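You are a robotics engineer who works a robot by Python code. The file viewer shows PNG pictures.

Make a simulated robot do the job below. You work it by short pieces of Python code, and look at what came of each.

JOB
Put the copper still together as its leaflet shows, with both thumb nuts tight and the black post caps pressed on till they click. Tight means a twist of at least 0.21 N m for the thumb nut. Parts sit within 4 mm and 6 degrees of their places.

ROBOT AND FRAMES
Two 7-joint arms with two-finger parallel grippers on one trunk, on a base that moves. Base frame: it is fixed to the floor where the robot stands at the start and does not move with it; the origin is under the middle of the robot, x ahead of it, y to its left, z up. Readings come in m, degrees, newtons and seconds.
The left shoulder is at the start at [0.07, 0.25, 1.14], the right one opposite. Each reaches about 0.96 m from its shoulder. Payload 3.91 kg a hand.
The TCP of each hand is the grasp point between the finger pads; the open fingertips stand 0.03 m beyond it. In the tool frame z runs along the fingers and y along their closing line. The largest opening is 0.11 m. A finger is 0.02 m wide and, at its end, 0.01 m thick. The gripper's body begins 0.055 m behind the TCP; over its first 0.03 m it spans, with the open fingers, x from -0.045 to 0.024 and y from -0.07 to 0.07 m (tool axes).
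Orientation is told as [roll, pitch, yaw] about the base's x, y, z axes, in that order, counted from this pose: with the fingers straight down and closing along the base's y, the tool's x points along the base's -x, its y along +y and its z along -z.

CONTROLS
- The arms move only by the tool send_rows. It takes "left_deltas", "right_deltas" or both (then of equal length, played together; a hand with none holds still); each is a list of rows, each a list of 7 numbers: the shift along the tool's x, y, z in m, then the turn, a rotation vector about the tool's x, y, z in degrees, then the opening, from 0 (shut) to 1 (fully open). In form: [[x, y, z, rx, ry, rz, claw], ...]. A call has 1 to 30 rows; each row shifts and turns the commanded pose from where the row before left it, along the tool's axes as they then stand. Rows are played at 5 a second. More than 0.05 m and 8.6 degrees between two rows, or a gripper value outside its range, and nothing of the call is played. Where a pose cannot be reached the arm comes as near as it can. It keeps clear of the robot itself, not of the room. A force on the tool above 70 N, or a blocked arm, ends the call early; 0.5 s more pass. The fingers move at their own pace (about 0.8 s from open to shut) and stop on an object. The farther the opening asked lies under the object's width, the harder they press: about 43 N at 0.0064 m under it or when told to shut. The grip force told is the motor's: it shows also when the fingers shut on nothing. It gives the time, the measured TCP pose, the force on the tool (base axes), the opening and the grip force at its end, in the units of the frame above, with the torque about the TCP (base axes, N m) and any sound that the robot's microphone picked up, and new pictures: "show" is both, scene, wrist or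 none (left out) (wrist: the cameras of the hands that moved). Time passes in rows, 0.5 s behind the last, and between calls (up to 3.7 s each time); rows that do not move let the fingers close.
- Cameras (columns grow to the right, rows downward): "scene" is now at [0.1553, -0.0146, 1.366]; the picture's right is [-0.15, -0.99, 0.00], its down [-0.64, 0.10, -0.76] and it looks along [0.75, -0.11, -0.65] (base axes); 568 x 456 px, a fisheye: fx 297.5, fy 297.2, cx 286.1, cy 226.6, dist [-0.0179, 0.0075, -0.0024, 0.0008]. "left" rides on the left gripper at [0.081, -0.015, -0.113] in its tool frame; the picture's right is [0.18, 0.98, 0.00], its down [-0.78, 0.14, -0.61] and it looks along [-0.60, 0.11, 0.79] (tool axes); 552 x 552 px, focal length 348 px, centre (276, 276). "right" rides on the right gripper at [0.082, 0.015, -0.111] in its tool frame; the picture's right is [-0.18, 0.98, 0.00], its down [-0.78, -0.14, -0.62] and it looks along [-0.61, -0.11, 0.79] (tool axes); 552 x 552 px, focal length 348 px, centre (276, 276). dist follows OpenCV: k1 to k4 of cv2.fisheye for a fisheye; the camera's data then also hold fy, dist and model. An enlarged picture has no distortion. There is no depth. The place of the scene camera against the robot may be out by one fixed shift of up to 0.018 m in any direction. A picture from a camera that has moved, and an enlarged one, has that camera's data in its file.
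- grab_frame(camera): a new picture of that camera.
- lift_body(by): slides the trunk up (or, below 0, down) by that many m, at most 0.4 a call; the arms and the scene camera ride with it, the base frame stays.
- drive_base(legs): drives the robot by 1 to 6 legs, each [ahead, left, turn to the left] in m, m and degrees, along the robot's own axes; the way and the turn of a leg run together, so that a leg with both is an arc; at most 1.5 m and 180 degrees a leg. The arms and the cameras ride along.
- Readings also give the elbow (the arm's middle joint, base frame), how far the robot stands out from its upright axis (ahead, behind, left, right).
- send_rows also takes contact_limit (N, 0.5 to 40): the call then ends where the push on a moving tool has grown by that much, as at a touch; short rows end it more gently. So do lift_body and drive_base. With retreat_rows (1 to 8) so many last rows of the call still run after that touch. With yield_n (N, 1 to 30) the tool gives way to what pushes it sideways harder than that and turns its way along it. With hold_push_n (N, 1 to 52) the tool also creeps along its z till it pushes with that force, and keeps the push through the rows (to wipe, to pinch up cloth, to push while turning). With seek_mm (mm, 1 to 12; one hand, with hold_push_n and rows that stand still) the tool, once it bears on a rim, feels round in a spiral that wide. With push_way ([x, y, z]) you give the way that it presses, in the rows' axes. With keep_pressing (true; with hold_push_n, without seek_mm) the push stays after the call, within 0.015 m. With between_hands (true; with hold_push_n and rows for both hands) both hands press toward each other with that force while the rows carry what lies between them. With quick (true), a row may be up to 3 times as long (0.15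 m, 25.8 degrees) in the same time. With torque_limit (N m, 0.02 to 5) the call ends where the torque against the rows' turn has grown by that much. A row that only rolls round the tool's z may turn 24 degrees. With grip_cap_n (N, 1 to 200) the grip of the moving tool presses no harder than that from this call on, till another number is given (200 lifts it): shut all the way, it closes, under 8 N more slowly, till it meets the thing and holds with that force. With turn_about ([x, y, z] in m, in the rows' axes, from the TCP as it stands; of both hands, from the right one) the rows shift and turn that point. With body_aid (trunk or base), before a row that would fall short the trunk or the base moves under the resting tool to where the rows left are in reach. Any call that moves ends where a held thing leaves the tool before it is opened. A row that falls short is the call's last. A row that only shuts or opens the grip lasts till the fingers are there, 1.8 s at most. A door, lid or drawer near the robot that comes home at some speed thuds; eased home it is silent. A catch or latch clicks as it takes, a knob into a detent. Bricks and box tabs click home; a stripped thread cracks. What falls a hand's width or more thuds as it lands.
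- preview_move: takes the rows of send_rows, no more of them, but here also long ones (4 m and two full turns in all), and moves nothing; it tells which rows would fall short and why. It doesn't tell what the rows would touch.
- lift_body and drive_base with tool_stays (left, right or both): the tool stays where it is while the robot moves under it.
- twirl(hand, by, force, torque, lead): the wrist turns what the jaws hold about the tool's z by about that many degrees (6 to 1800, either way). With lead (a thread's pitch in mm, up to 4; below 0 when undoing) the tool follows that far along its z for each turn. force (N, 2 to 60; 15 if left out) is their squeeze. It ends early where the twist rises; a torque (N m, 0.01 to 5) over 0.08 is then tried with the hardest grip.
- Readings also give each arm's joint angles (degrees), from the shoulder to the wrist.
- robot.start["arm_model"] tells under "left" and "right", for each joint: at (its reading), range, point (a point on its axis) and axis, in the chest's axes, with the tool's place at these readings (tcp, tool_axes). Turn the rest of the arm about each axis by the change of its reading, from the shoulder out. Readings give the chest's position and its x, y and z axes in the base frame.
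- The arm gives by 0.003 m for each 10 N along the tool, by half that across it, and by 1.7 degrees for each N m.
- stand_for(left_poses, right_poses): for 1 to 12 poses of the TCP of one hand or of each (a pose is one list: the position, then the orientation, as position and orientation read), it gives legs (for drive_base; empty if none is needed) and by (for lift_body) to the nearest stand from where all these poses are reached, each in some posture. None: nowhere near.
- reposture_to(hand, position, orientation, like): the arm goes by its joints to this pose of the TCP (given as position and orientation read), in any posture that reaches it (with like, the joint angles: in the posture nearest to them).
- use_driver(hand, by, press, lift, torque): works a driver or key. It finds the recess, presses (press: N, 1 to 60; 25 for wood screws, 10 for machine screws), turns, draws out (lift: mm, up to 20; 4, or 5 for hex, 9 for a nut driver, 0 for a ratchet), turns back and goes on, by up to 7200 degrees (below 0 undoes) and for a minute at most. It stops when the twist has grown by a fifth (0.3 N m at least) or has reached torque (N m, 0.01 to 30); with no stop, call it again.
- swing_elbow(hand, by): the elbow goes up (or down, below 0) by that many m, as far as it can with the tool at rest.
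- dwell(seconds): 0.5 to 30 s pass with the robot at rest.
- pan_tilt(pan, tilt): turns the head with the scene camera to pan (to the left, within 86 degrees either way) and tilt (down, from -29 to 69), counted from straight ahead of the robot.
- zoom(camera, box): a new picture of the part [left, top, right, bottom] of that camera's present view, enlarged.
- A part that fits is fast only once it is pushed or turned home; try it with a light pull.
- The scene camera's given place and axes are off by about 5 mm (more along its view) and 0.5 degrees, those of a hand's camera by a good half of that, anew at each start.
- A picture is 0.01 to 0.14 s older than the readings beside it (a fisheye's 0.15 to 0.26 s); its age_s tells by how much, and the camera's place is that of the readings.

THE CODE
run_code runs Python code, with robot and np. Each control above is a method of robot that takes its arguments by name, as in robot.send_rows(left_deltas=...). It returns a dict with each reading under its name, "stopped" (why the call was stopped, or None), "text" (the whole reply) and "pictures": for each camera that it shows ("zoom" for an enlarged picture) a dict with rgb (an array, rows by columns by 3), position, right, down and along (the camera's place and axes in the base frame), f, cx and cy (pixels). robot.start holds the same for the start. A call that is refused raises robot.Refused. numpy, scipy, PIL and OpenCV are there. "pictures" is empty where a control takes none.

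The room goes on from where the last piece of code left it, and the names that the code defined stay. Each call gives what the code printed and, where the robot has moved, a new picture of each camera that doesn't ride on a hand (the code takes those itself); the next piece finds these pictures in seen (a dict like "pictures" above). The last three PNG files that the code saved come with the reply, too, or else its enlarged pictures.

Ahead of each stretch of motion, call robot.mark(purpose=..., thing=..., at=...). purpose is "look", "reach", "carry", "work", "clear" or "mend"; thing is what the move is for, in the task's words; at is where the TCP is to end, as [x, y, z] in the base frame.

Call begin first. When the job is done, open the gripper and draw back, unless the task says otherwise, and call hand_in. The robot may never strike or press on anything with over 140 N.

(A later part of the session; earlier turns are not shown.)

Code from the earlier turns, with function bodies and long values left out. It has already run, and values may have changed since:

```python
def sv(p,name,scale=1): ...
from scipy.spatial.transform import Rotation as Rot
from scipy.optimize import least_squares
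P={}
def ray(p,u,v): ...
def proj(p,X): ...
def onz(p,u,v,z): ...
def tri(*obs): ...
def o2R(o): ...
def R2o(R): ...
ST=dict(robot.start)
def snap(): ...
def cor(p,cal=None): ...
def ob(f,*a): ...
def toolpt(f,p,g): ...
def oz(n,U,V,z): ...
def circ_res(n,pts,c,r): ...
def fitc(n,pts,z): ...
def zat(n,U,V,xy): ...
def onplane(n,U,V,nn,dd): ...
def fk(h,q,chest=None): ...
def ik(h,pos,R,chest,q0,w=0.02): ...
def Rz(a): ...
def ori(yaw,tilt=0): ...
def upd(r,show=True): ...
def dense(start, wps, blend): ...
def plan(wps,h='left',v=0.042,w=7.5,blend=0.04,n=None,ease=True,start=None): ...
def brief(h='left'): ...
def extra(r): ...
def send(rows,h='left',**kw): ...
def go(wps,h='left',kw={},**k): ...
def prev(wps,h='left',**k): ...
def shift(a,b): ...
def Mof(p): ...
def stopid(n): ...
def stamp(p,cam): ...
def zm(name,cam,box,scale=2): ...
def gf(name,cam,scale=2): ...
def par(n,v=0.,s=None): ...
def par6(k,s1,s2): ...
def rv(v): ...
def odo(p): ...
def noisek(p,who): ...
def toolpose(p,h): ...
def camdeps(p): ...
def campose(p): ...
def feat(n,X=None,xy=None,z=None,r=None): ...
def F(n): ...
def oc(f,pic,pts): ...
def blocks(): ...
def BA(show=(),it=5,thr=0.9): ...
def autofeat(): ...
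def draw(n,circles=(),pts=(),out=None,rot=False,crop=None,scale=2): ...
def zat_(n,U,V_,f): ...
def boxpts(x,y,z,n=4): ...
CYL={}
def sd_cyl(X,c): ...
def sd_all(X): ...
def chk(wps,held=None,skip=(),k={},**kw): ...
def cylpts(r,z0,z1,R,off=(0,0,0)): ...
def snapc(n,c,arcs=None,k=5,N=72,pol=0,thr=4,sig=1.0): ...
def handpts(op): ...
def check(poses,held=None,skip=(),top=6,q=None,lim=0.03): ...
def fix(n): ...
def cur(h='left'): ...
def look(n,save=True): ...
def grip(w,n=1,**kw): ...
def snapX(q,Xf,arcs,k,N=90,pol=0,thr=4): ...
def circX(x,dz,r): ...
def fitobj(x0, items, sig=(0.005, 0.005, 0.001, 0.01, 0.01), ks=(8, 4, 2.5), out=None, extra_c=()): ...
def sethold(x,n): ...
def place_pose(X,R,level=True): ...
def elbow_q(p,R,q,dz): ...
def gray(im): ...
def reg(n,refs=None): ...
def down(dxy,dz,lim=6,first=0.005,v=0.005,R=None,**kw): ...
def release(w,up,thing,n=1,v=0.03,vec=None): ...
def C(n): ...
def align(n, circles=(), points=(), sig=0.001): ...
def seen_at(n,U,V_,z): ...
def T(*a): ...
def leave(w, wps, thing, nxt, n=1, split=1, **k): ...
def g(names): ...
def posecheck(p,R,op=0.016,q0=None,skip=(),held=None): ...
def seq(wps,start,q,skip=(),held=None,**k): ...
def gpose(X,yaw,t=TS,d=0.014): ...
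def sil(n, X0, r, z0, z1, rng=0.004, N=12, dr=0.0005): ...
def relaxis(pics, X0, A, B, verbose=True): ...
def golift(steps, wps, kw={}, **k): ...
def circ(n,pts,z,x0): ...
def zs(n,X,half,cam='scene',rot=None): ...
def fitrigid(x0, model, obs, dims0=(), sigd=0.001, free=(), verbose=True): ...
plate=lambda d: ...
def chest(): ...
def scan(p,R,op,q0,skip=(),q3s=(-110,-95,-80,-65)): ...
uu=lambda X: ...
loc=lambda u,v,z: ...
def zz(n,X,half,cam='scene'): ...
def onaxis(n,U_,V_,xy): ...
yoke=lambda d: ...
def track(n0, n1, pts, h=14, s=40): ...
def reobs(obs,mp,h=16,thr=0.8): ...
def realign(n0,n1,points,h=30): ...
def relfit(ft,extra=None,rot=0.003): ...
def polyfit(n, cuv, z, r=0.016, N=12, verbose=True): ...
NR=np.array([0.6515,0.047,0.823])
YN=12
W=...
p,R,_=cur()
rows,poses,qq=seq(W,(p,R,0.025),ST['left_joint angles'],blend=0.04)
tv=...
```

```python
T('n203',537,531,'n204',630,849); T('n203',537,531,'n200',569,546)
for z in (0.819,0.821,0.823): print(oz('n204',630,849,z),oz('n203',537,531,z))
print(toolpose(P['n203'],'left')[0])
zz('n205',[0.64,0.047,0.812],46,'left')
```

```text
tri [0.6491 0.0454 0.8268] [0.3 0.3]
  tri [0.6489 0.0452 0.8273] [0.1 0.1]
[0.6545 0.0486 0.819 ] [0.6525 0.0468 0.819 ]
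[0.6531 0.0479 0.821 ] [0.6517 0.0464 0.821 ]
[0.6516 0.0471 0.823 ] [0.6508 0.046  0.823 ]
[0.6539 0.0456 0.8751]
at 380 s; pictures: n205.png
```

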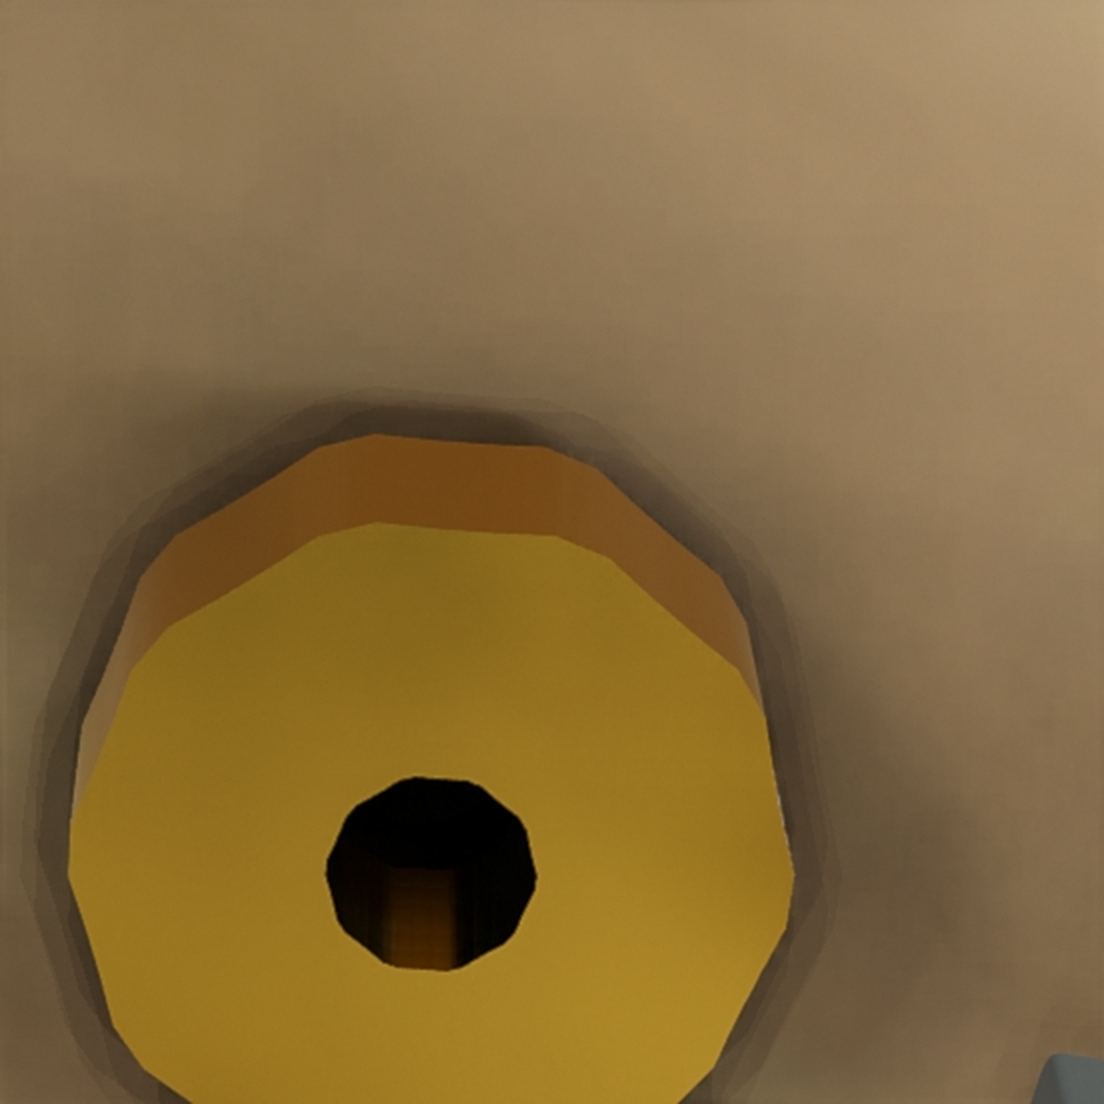

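```python
down([-0.0032,0.0002],0.0325,lim=6,first=0.018,v=0.006,R=ori(0.5))
look('n206',False)
zz('n207',[0.65,0.0457,0.822],60,'left')
zz('n208',NR+[0.01,0,0.01],24)
```

```text
>> left joints allow a turn about the tool's z of: [80.0, -260.0]
t 382.2 stop None | left [0.6499, 0.0463, 0.8411] [0.1, -0.2, 0.7] F [-0.4, 0.9, -0.6] T [-0.01, 0.0, -0.02] op 0.0438 gf 0.0 
   q [96.5, 79.8, -105.8, 141.2, -97.0, 83.2, -92.8] elb [0.6061, 0.4137, 1.081] chest z 1.0737
   err mm [-0.8  0.5 -1.5] deg [ 0.1 -0.2  0.2] 6 rows
  est [0.6514 0.048  0.84  ] [ 0.14 -0.22  0.64] reading-est mm [-1.5 -1.7  1.1]
at 382 s; pictures: scene, n207.png, n208.png
```

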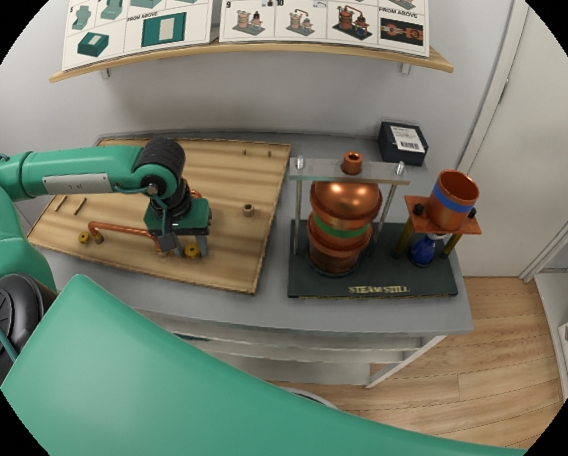

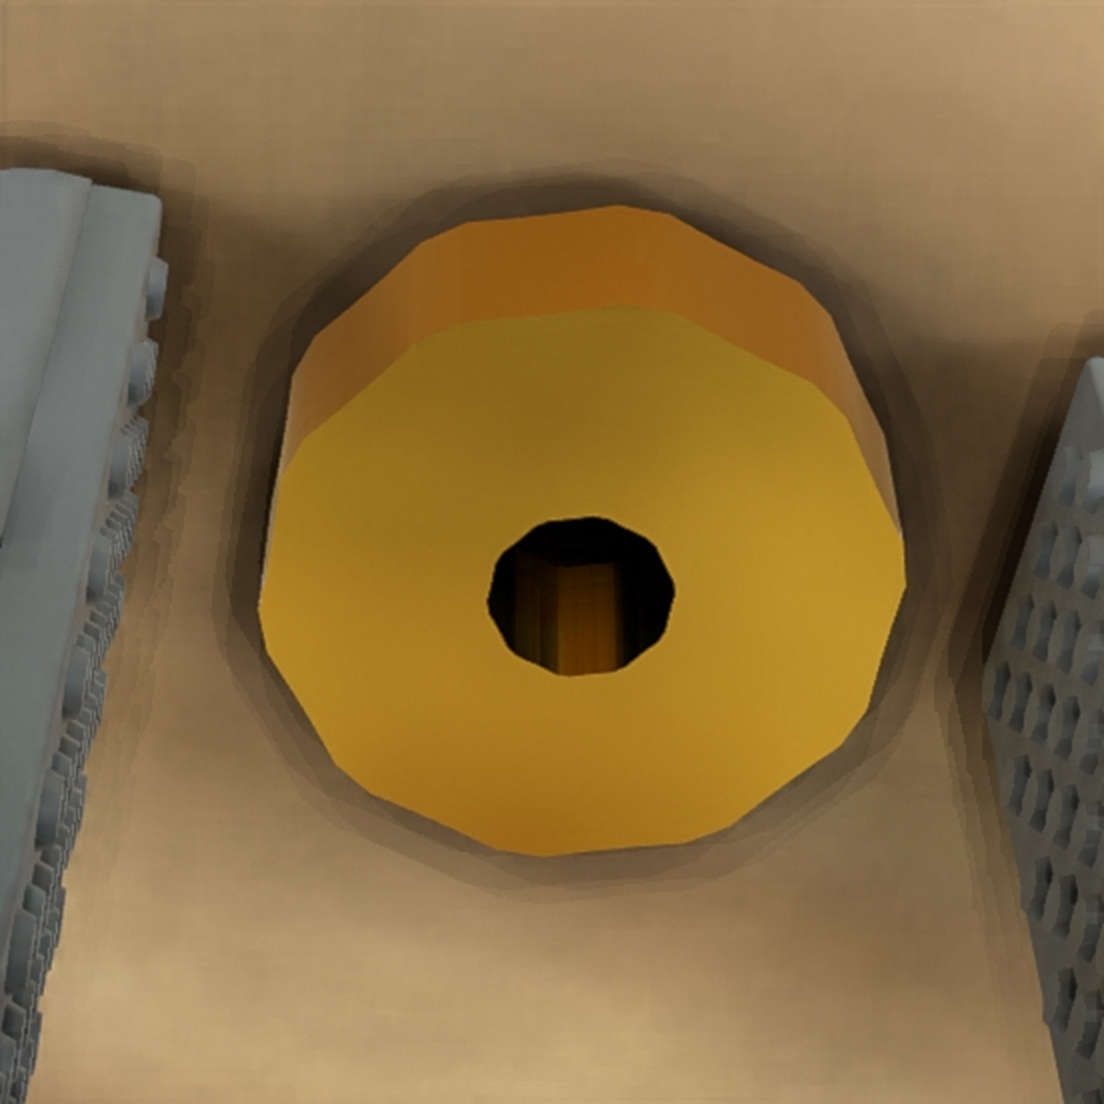

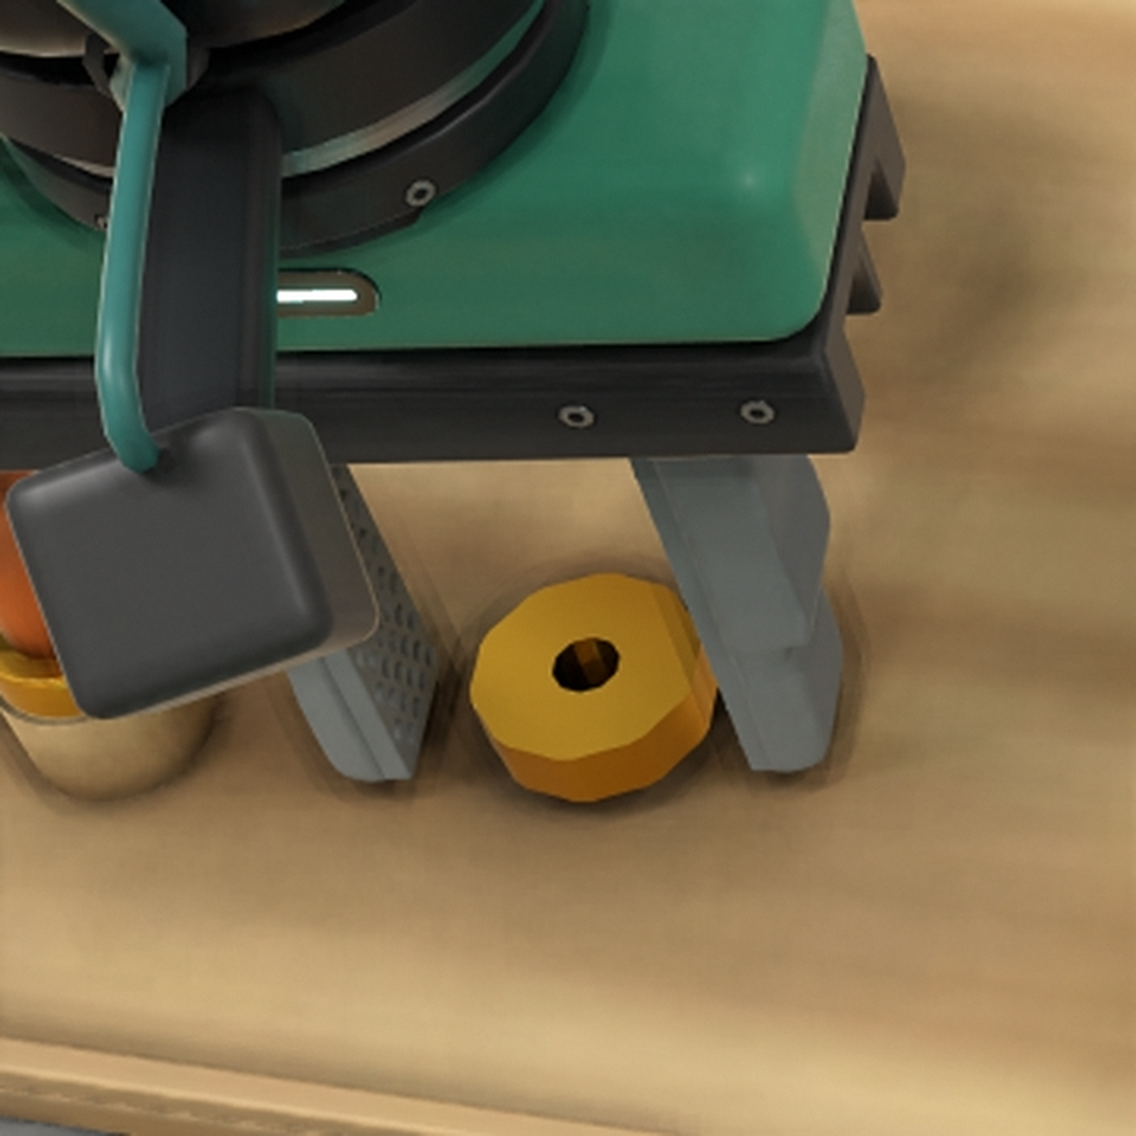

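```python
tv2=[(620,305),(673,312),(815,383),(848,420),(903,538),(906,587),(869,708),(840,745),(733,827),(685,843),(546,856),(497,848),(369,792),(335,763),(267,653),(258,608),(303,440),(412,347),(460,324)]
t,Re=toolpose(P['n207'],'left')
for z in (0.819,0.822,0.825,0.828):
    X=np.array([oz('n203',u,v,z) for u,v in tv]); c=least_squares(lambda c:np.hypot(X[:,0]-c[0],X[:,1]-c[1])-c[2],[.65,.047,.015]).x
    X=np.array([oz('n207',u,v,z) for u,v in tv2]); c2=least_squares(lambda c:np.hypot(X[:,0]-c[0],X[:,1]-c[1])-c[2],[.65,.047,.015]).x
    print(z,(c*1e3).round(2),(c2*1e3).round(2),'tool',((np.r_[c2[:2],z]-t)@Re*1e3).round(1))
print(np.sort(np.degrees(np.arctan2(X[:,1]-c2[1],X[:,0]-c2[0]))%36).round(0))
```

```text
0.819 [652.64  46.78  15.68] [654.01  48.    15.66] tool [-2.6 -0.1 21.1]
0.822 [651.37  46.16  15.4 ] [652.18  47.58  15.3 ] tool [-0.7 -0.5 18.1]
0.825 [650.1   45.55  15.12] [650.35  47.15  14.94] tool [ 1.1 -0.9 15. ]
0.828 [648.83  44.94  14.84] [648.52  46.72  14.59] tool [ 2.9 -1.3 12. ]
[ 5.  5.  5.  5.  5.  5.  6.  6.  6. 31. 32. 32. 32. 32. 32. 32. 32. 33. 33.]
at 382 s; pictures: none, as the robot has not moved
```

```python
grip(0,1,grip_cap_n=35)
look('n209',False)
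zz('n210',[0.65,0.0457,0.822],60,'left')
p,R,_=cur()
nutH=cylpts(0.0157,-0.031,-0.017,R)
R2=F('rod2')[:3]; R1=F('rod1')[:3]
for yw in (0,40,80):
    W=[(np.array([0.640,0.03,0.97]),ori(0.5)),(np.array([0.635,-0.08,1.115]),ori(yw*0.3)),(np.array([R2[0],R2[1]+0.02,1.115]),ori(yw)),(np.array([R2[0],R2[1],1.085]),ori(yw))]
    print(yw); rows,poses,qq=seq(W,(p+[0,0,0.04],R,0.029),ST['left_joint angles'],skip=('board',),held=nutH,blend=0.04)
    check([(np.r_[R2[:2],1.058],ori(y_),0.037) for y_ in range(yw,yw-100,-10)],q=qq,skip=('rod2','rod2c','yoke0','yoke1'))
```

```text
>> left joints allow a turn about the tool's z of: [80.0, -260.0]
t 383.3 stop None | left [0.6502, 0.0464, 0.841] [-0.1, 0.0, 0.7] F [0.2, 0.8, 0.7] T [0.04, -0.01, -0.02] op 0.0269 gf 33.5 
   q [96.4, 79.9, -105.7, 141.1, -96.8, 83.0, -93.0] elb [0.6031, 0.413, 1.0788] chest z 1.0738
  est [0.6513 0.0462 0.8392] [-0.1  -0.16  0.5 ] reading-est mm [-1.1  0.2  1.8]
0
  clear: [(('finger', 'rod2'), 13, 13), (('held', 'rod2'), 14, 13), (('held', 'yoke0'), 27, 13), (('held', 'yoke1'), 27, 13), (('finger', 'yoke0'), 27, 13), (('finger', 'yoke1'), 27, 13)] ik err 0.0 q [116.  20. -91. 100. -64.  93. -74.] elb [0.72 0.06 1.25]
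     n 14 min [ 103.   20. -101.  100.  -87.   89.  -93.] max [121.  79. -87. 141. -58. 101. -74.]
  clear: [(('finger', 'yoke2'), 0, 0), (('finger', 'dome2'), 7, 2), (('finger', 'yoke3'), 17, 2), (('finger', 'domeN'), 22, 2), (('finger', 'dome'), 22, 0)] ik err 0.0 q [ 106.   20.  -83.  102.  -72.   99. -161.] elb [0.74 0.05 1.19]
40
  clear: [(('finger', 'rod2'), 13, 13), (('held', 'rod2'), 14, 13), (('held', 'yoke0'), 27, 13), (('held', 'yoke1'), 27, 13), (('finger', 'yoke0'), 27, 13), (('finger', 'yoke1'), 27, 13)] ik err 0.0 q [120.  19. -96. 100. -61.  90. -36.] elb [0.71 0.06 1.27]
     n 14 min [ 103.   19. -101.  100.  -87.   89.  -93.] max [123.  79. -88. 141. -57. 101. -36.]
  clear: [(('finger', 'yoke2'), 0, 1), (('finger', 'dome2'), 7, 6), (('finger', 'yoke3'), 17, 6), (('finger', 'domeN'), 22, 6), (('finger', 'dome'), 22, 0)] ik err 0.0 q [ 110.   20.  -87.  102.  -70.   96. -122.] elb [0.73 0.05 1.2 ]
80
  clear: [(('finger', 'rod2'), 13, 16), (('held', 'rod2'), 14, 16), (('held', 'yoke0'), 27, 16), (('held', 'yoke1'), 27, 16), (('finger', 'yoke0'), 27, 16), (('finger', 'yoke1'), 27, 16)] ik err 0.0 q [ 124.   19. -101.  100.  -58.   86.    2.] elb [0.69 0.06 1.29]
     n 17 min [ 103.   19. -101.  100.  -87.   86.  -93.] max [127.  79. -89. 141. -56. 100.   2.]
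  clear: [(('finger', 'yoke2'), 0, 5), (('finger', 'dome2'), 7, 7), (('finger', 'yoke3'), 17, 7), (('finger', 'domeN'), 22, 7), (('finger', 'dome'), 22, 3)] ik err 0.0 q [113.  20. -91. 102. -67.  93. -83.] elb [0.73 0.05 1.22]
at 383 s; pictures: scene, n210.png
```

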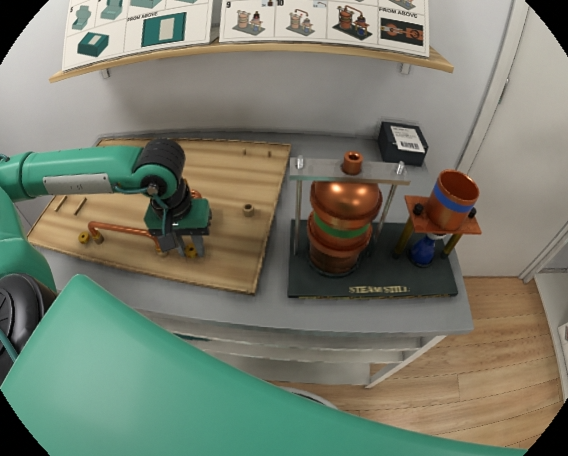

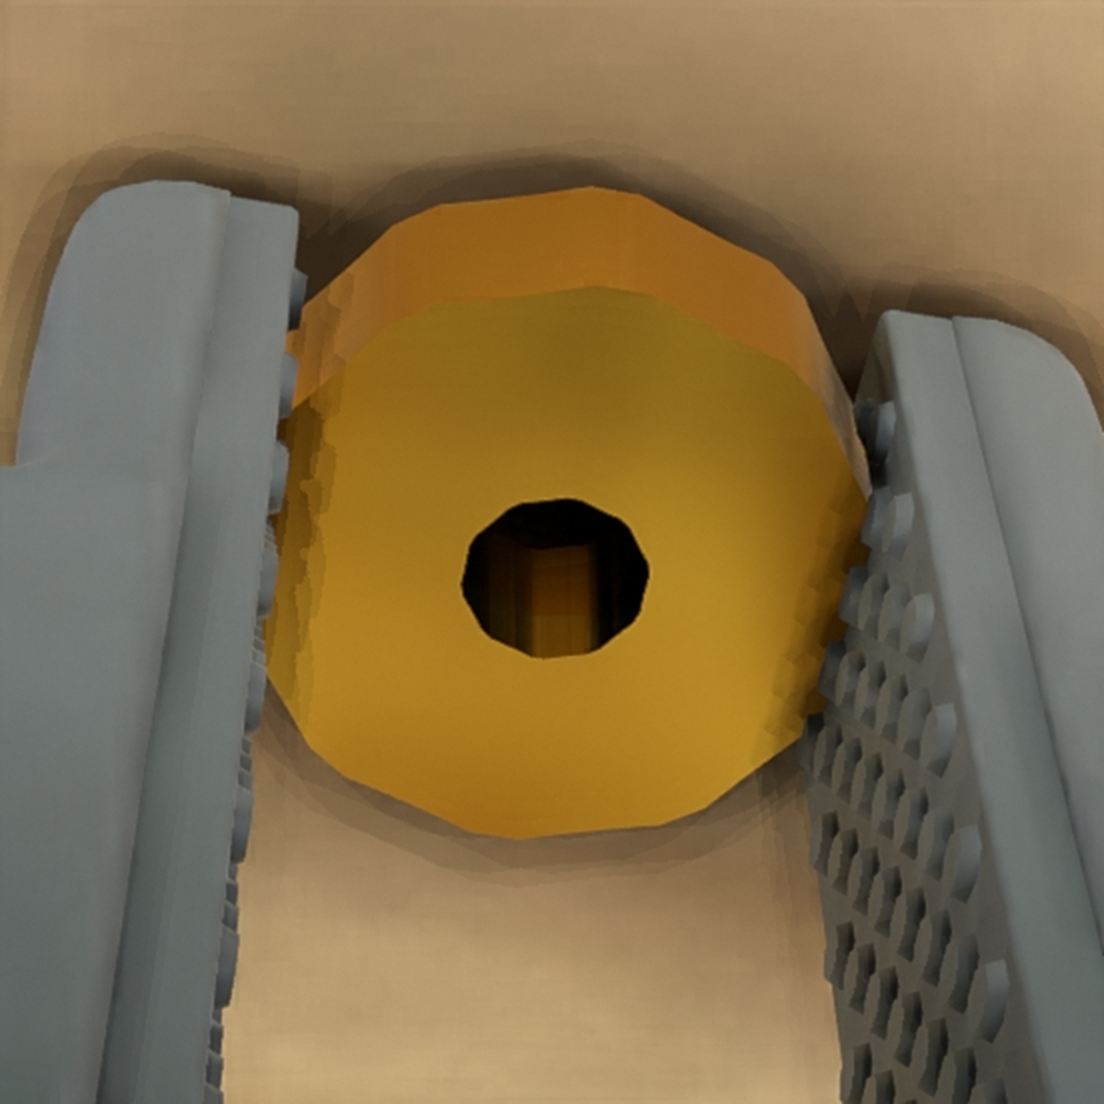

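```python
t,Re=toolpose(P['n210'],'left')
for z in (0.821,0.823,0.825): print(z,((oz('n210',555,578,z)-t)@Re*1e3).round(2))
robot.mark(purpose='carry',thing='thumb nut',at=[float(R2[0]),float(R2[1]),1.073])
W=[(np.array([0.640,0.03,0.97]),ori(5)),(np.array([0.635,-0.08,1.12]),ori(30)),(np.array([R2[0],R2[1]+0.03,1.12]),ori(78)),(np.array([R2[0],R2[1],1.113]),ori(80))]
golift([[0,0,0.012],[-0.002,0,0.03]],W,blend=0.04)
look('n211')
zz('n212',R2+[0,0,0.015],70,'left')
zz('n213',R2+[0,0,0.02],24)
zz('n214',R2+[0,0,0.02],50,'right')
```

```text
0.821 [-0.64  0.1  18.2 ]
0.823 [ 0.57 -0.17 16.19]
0.825 [ 1.78 -0.44 14.19]
   >> left joints allow a turn about the tool's z of: [180.0, -210.0]
t 387.9 stop None | left [0.6355, -0.303, 1.1129] [0.2, -0.2, 80.1] F [0.3, 0.4, -0.4] T [0.02, -0.02, 0.01] op 0.0269 gf 34.2 
   q [126.3, 18.9, -98.9, 98.2, -55.7, 89.2, 1.3] elb [0.6857, 0.0651, 1.3022] chest z 1.0762
   err mm [-1.3  0.6 -0.1] 18 rows
  est [ 0.6377 -0.303   1.1126] [ 0.01 -0.31 79.94] reading-est mm [-2.2  0.   0.3]
at 388 s; pictures: scene, n212.png, n213.png, n214.png
```

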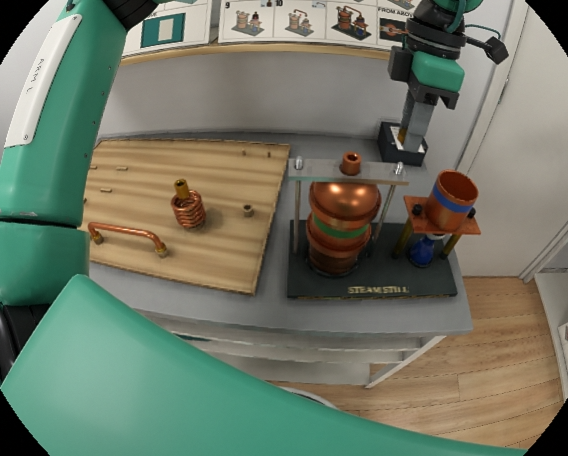

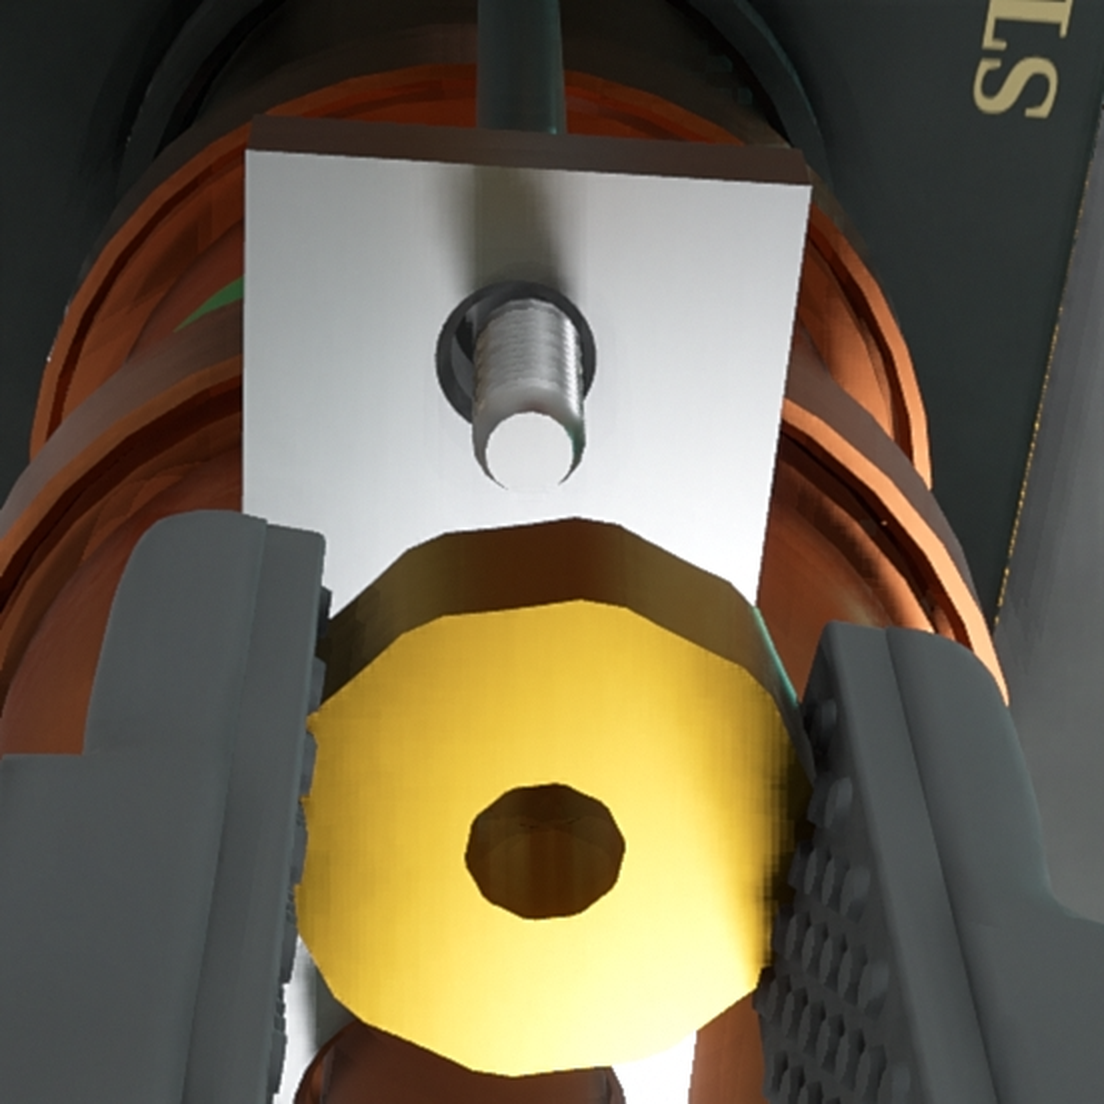

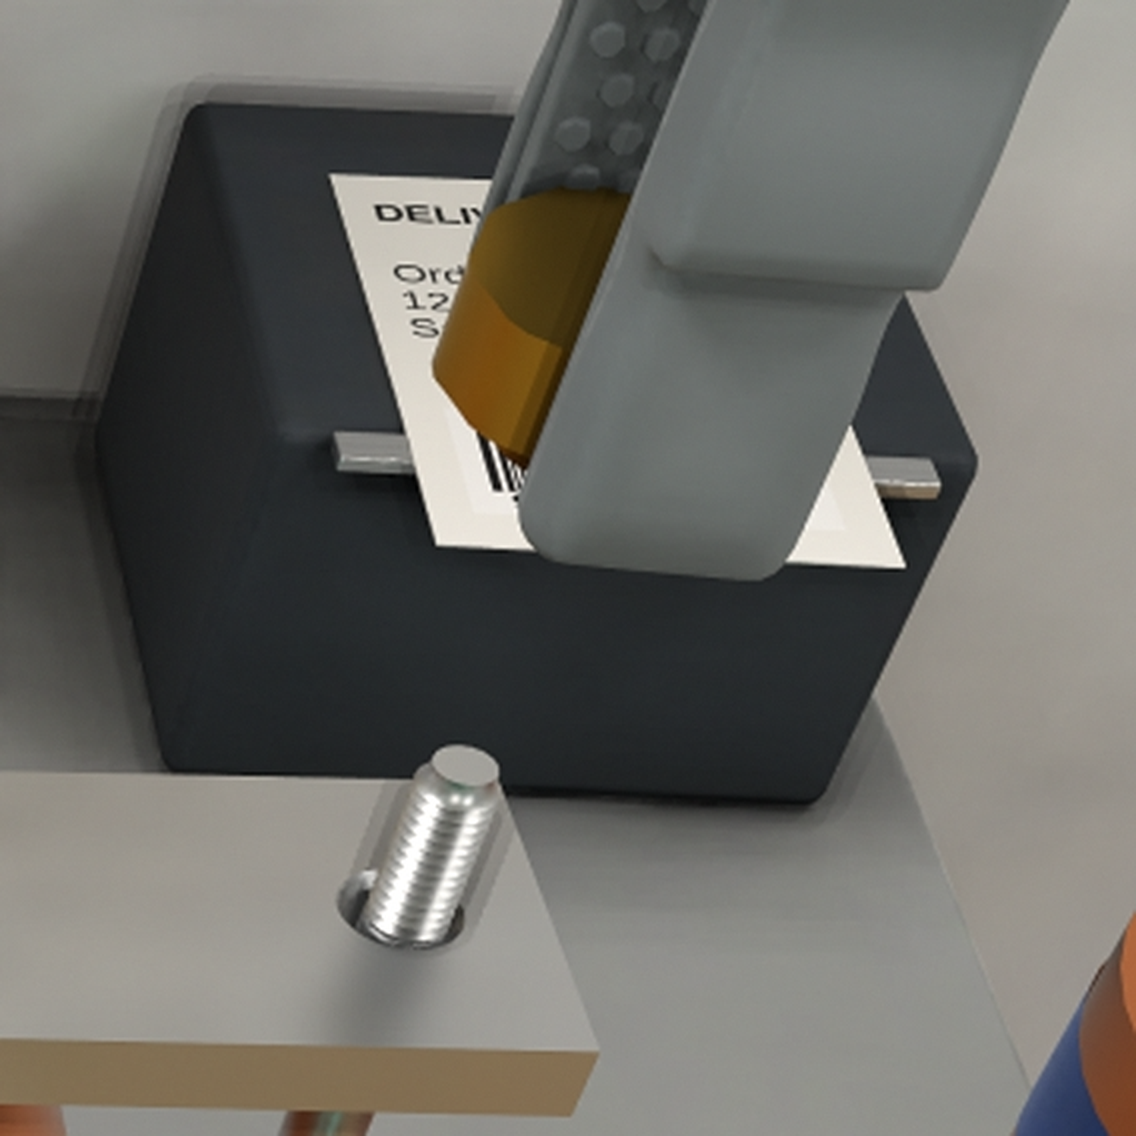

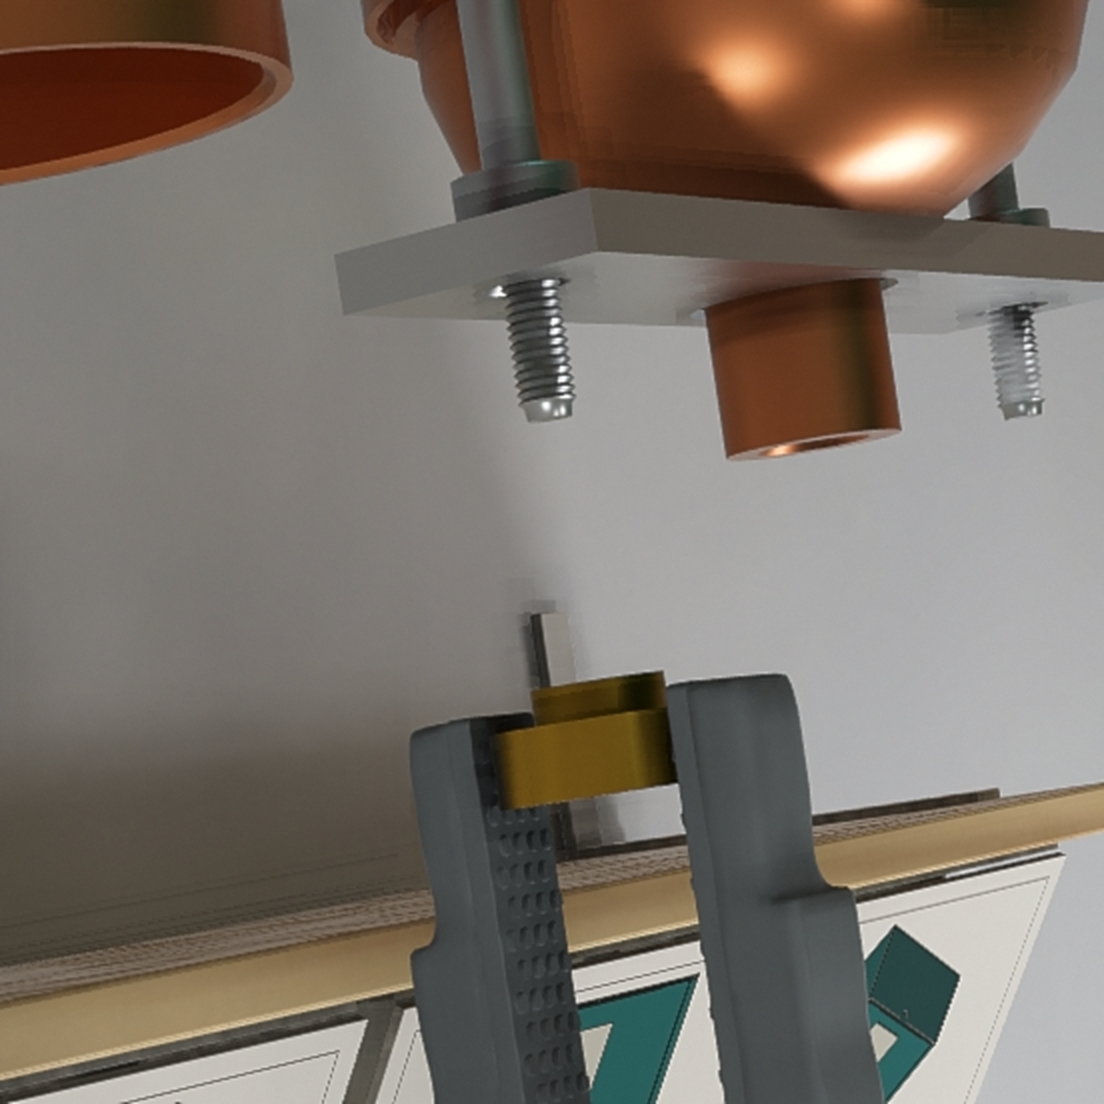

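```python
t,Re=toolpose(P['n212'],'left')
Xr=oz('n212',529,452,1.0455); print('rod',Xr,R2,' tool',t)
align('n214',points=[('rod2',550,420),('rod1',1023,416)],sig=0.003)
q=C('n214'); print(q['position'])
a=onaxis('n214',597,681,R2[:2]); b=onaxis('n214',599,714,R2[:2]); c=onaxis('n214',602,793,R2[:2])
nutT=np.array([-0.0002,0,0.0325])
print('nut bottom by hand cam',t+Re@nutT,'d',((Xr-(t+Re@nutT))*1e3).round(2))
u,o,r_,s_=sil('n214',R2,0.004,1.030,1.042); print(u,o,r_,s_)
u,o,r_,s_=sil('n214',R2,0.009,a[2]+0.0005,a[2]+0.0025,dr=0.001); print(u,o,r_,s_)
draw('n214',[np.r_[R2[:2],a[2],0.009],np.r_[R2[:2],1.040,0.004]],[],out='n214d.png')
```

```text
rod [ 0.6382 -0.3036  1.0455] [ 0.6368 -0.3036  1.0456]  tool [ 0.6377 -0.303   1.1126]
  align n214 [ 0.3  0.2 -2.7] rms 0.1
[ 0.3431 -0.7212  1.0933]
  z [1.0802] [-3.6  0.5]
  z [1.0845] [-2.1  0.3]
  z [1.0949] [ 2.3 -0.3]
nut bottom by hand cam [ 0.6377 -0.3026  1.0801] d [  0.44  -1.   -34.65]
[-0.818   0.5753] 9.999999999997511e-05 0.00355 1.4413012606411773
[-0.818   0.5753] 0.0008999999999999703 0.008899999999999995 1.6537931347533412
at 388 s; pictures: n214d.png
```

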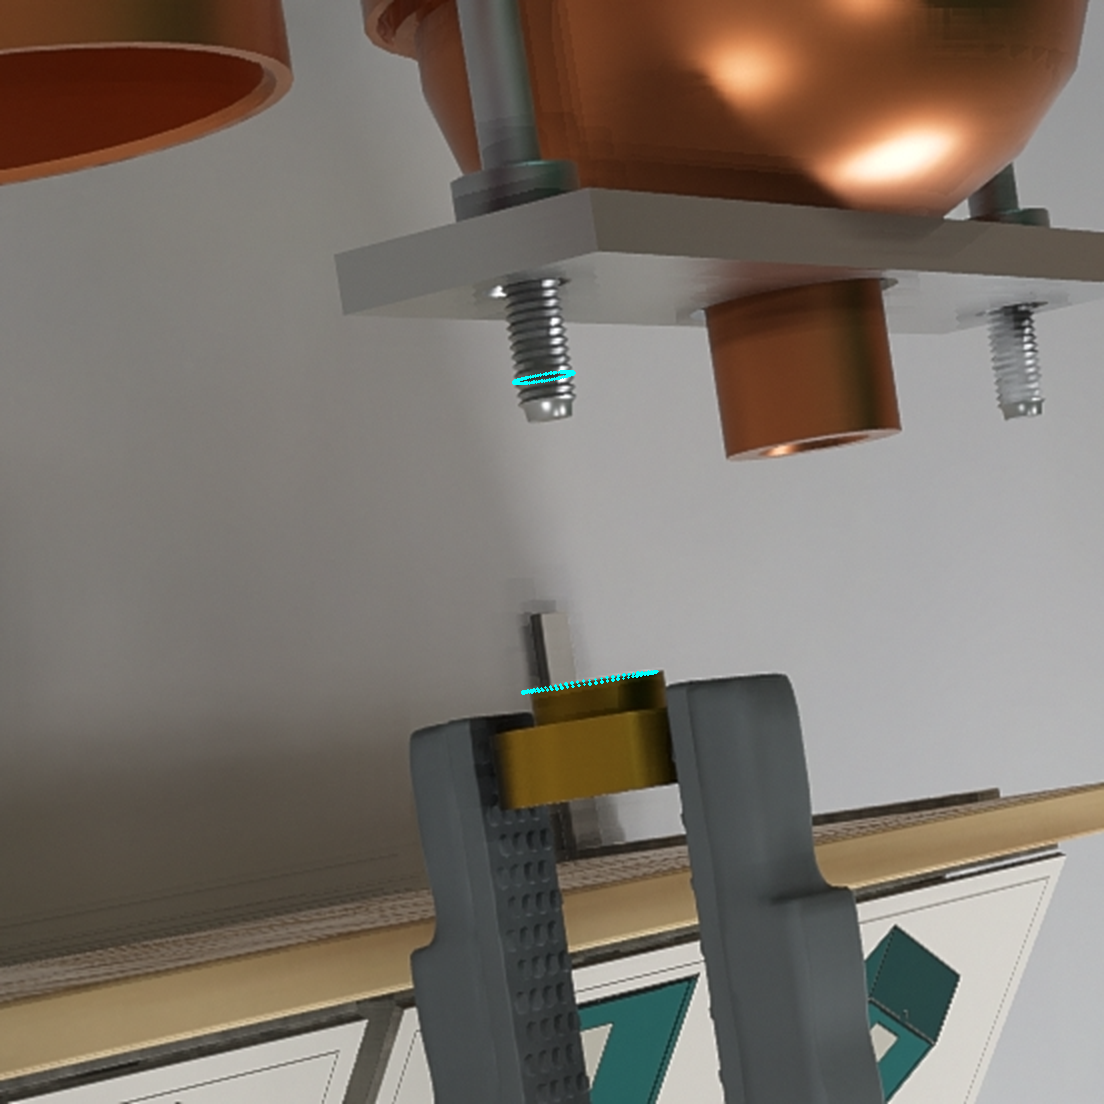

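```python
refY=[oz('n212',246,150,1.027),oz('n212',811,184,1.027)]
down([0.0004,-0.001],0.032,lim=6,first=0.012,v=0.005,R=ori(80))
look('n215',False)
zz('n216',R2+[0,0,0.005],70,'left')
zz('n217',R2+[0,0,0.005],46,'right')
```

```text
>> left joints allow a turn about the tool's z of: [180.0, -210.0]
t 389.8 stop None | left [0.6375, -0.3052, 1.0835] [0.1, 0.2, 80.2] F [-0.1, -0.2, -0.3] T [0.01, 0.02, 0.0] op 0.0269 gf 33.8 
   q [124.1, 19.3, -100.1, 100.6, -58.2, 86.3, 2.4] elb [0.6991, 0.0613, 1.2856] chest z 1.0763
   err mm [-0.6 -1.2  2.9] deg [-0.18  0.13  0.2 ] 7 rows
  est [ 0.6376 -0.3038  1.0821] [ 0.08  0.14 79.97] reading-est mm [-0.1 -1.4  1.4]
at 390 s; pictures: scene, n216.png, n217.png
```

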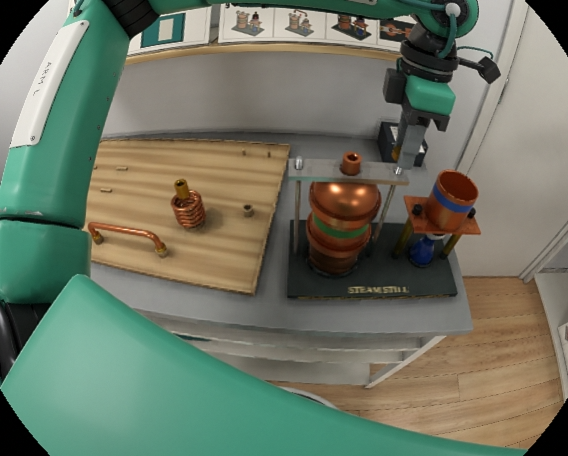

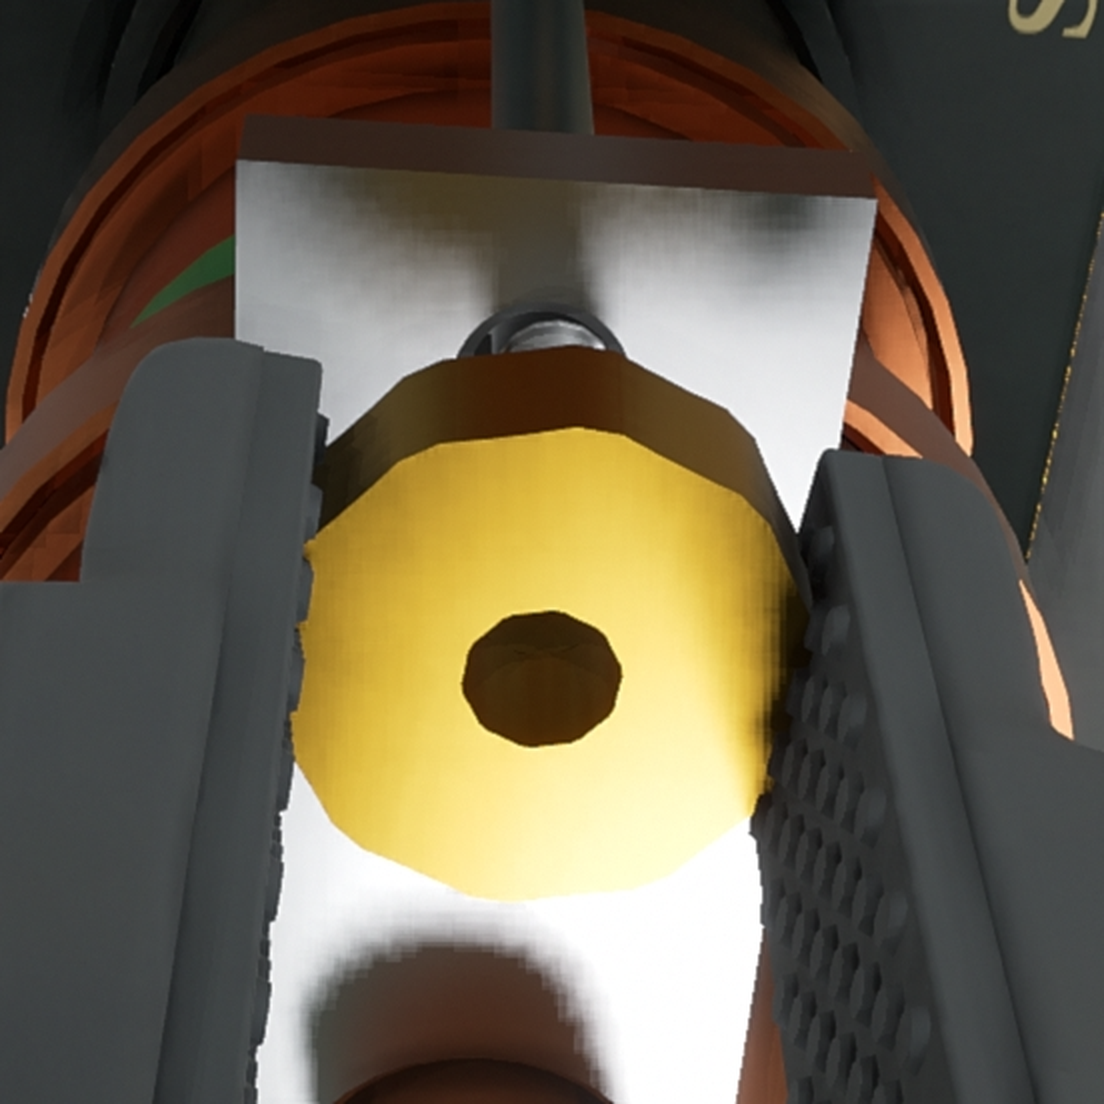

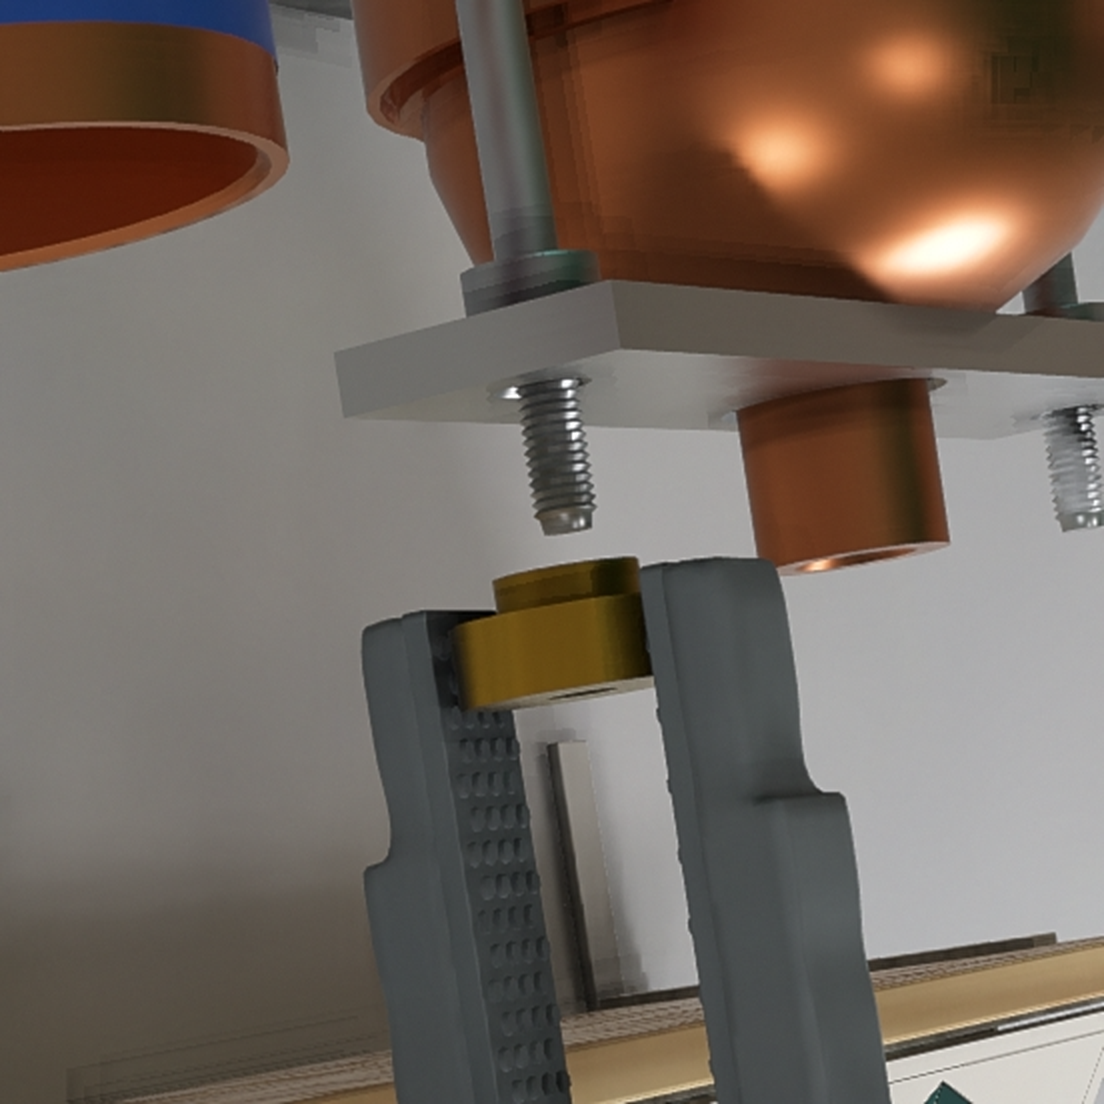

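```python
align('n217',points=[('rod2',569,532),('rod1',1083,528)],sig=0.003)
a=onaxis('n217',566,567,R2[:2])
u,o1,r_,s_=sil('n217',R2,0.0037,1.030,1.044); print(u,o1,r_,s_)
u,o2,r_,s_=sil('n217',R2,0.009,a[2]+0.0005,a[2]+0.0025,dr=0.001); print(u,o2,r_,s_)
ft={'y1':(refY[0],('n216',236,160)),'y2':(refY[1],('n216',876,198))}
x=relfit(ft,rot=0.002)
t,Re=toolpose(P['n216'],'left'); cp=C('n216')['position']; Rr=Rot.from_rotvec(x[3:]).as_matrix()
nW=cp+x[:3]+Rr@(t+Re@nutT-cp); print('move mm',((Xr-nW)*1e3).round(2),'along u',((Xr-nW)[:2]@u*1e3).round(2),'right cam says',-(o2-o1)*1e3)
```

```text
align n217 [ 0.4  0.3 -2.7] rms 0.14
  z [1.0496] [ 4.2 -0.6]
[-0.8182  0.575 ] -5.0000000000023984e-05 0.0034000000000000007 1.7312438291145864
[-0.8182  0.575 ] -0.0012500000000000167 0.008849999999999995 1.6633041642750976
  rel [ 1.86  0.04 -0.01] [-0.   -0.01  0.01] [-0.   0.2 -0.  -0.2]
move mm [-1.3  -0.04 -4.11] along u 1.04 right cam says 1.1999999999999926
at 390 s; pictures: none, as the robot has not moved
```

```python
down([-0.001,0.0],0.0025,lim=5,first=0.0012,v=0.002)
def nutcheck(n,R_,other,uv1=None):
    zz(n,R_+[0,0,0.005],46,'right'); P[n]['dt']=P['n217']['dt'].copy()
    u,o1,r_,s_=sil(n,R_,0.0037,1.029,1.036); return u,o1
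u,o1=nutcheck('n218',R2,R1)
look('n219',False); zz('n220',R2+[0,0,0.005],70,'left')
```

```text
>> left joints allow a turn about the tool's z of: [180.0, -210.0]
t 390.7 stop None | left [0.6361, -0.3038, 1.0798] [0.0, 0.2, 80.2] F [-0.5, -0.5, -0.7] T [-0.02, 0.0, -0.02] op 0.0269 gf 34.1 
   q [123.9, 19.4, -100.1, 101.2, -58.4, 86.0, 2.8] elb [0.6978, 0.0634, 1.2861] chest z 1.0762
   err mm [-0.5 -0.   0.2] deg [-0.07 -0.07  0.23] 2 rows
  est [ 0.6379 -0.3049  1.0794] [-0.12  0.2  79.97] reading-est mm [-1.8  1.1  0.4]
at 391 s; pictures: scene, n218.png, n220.png
```

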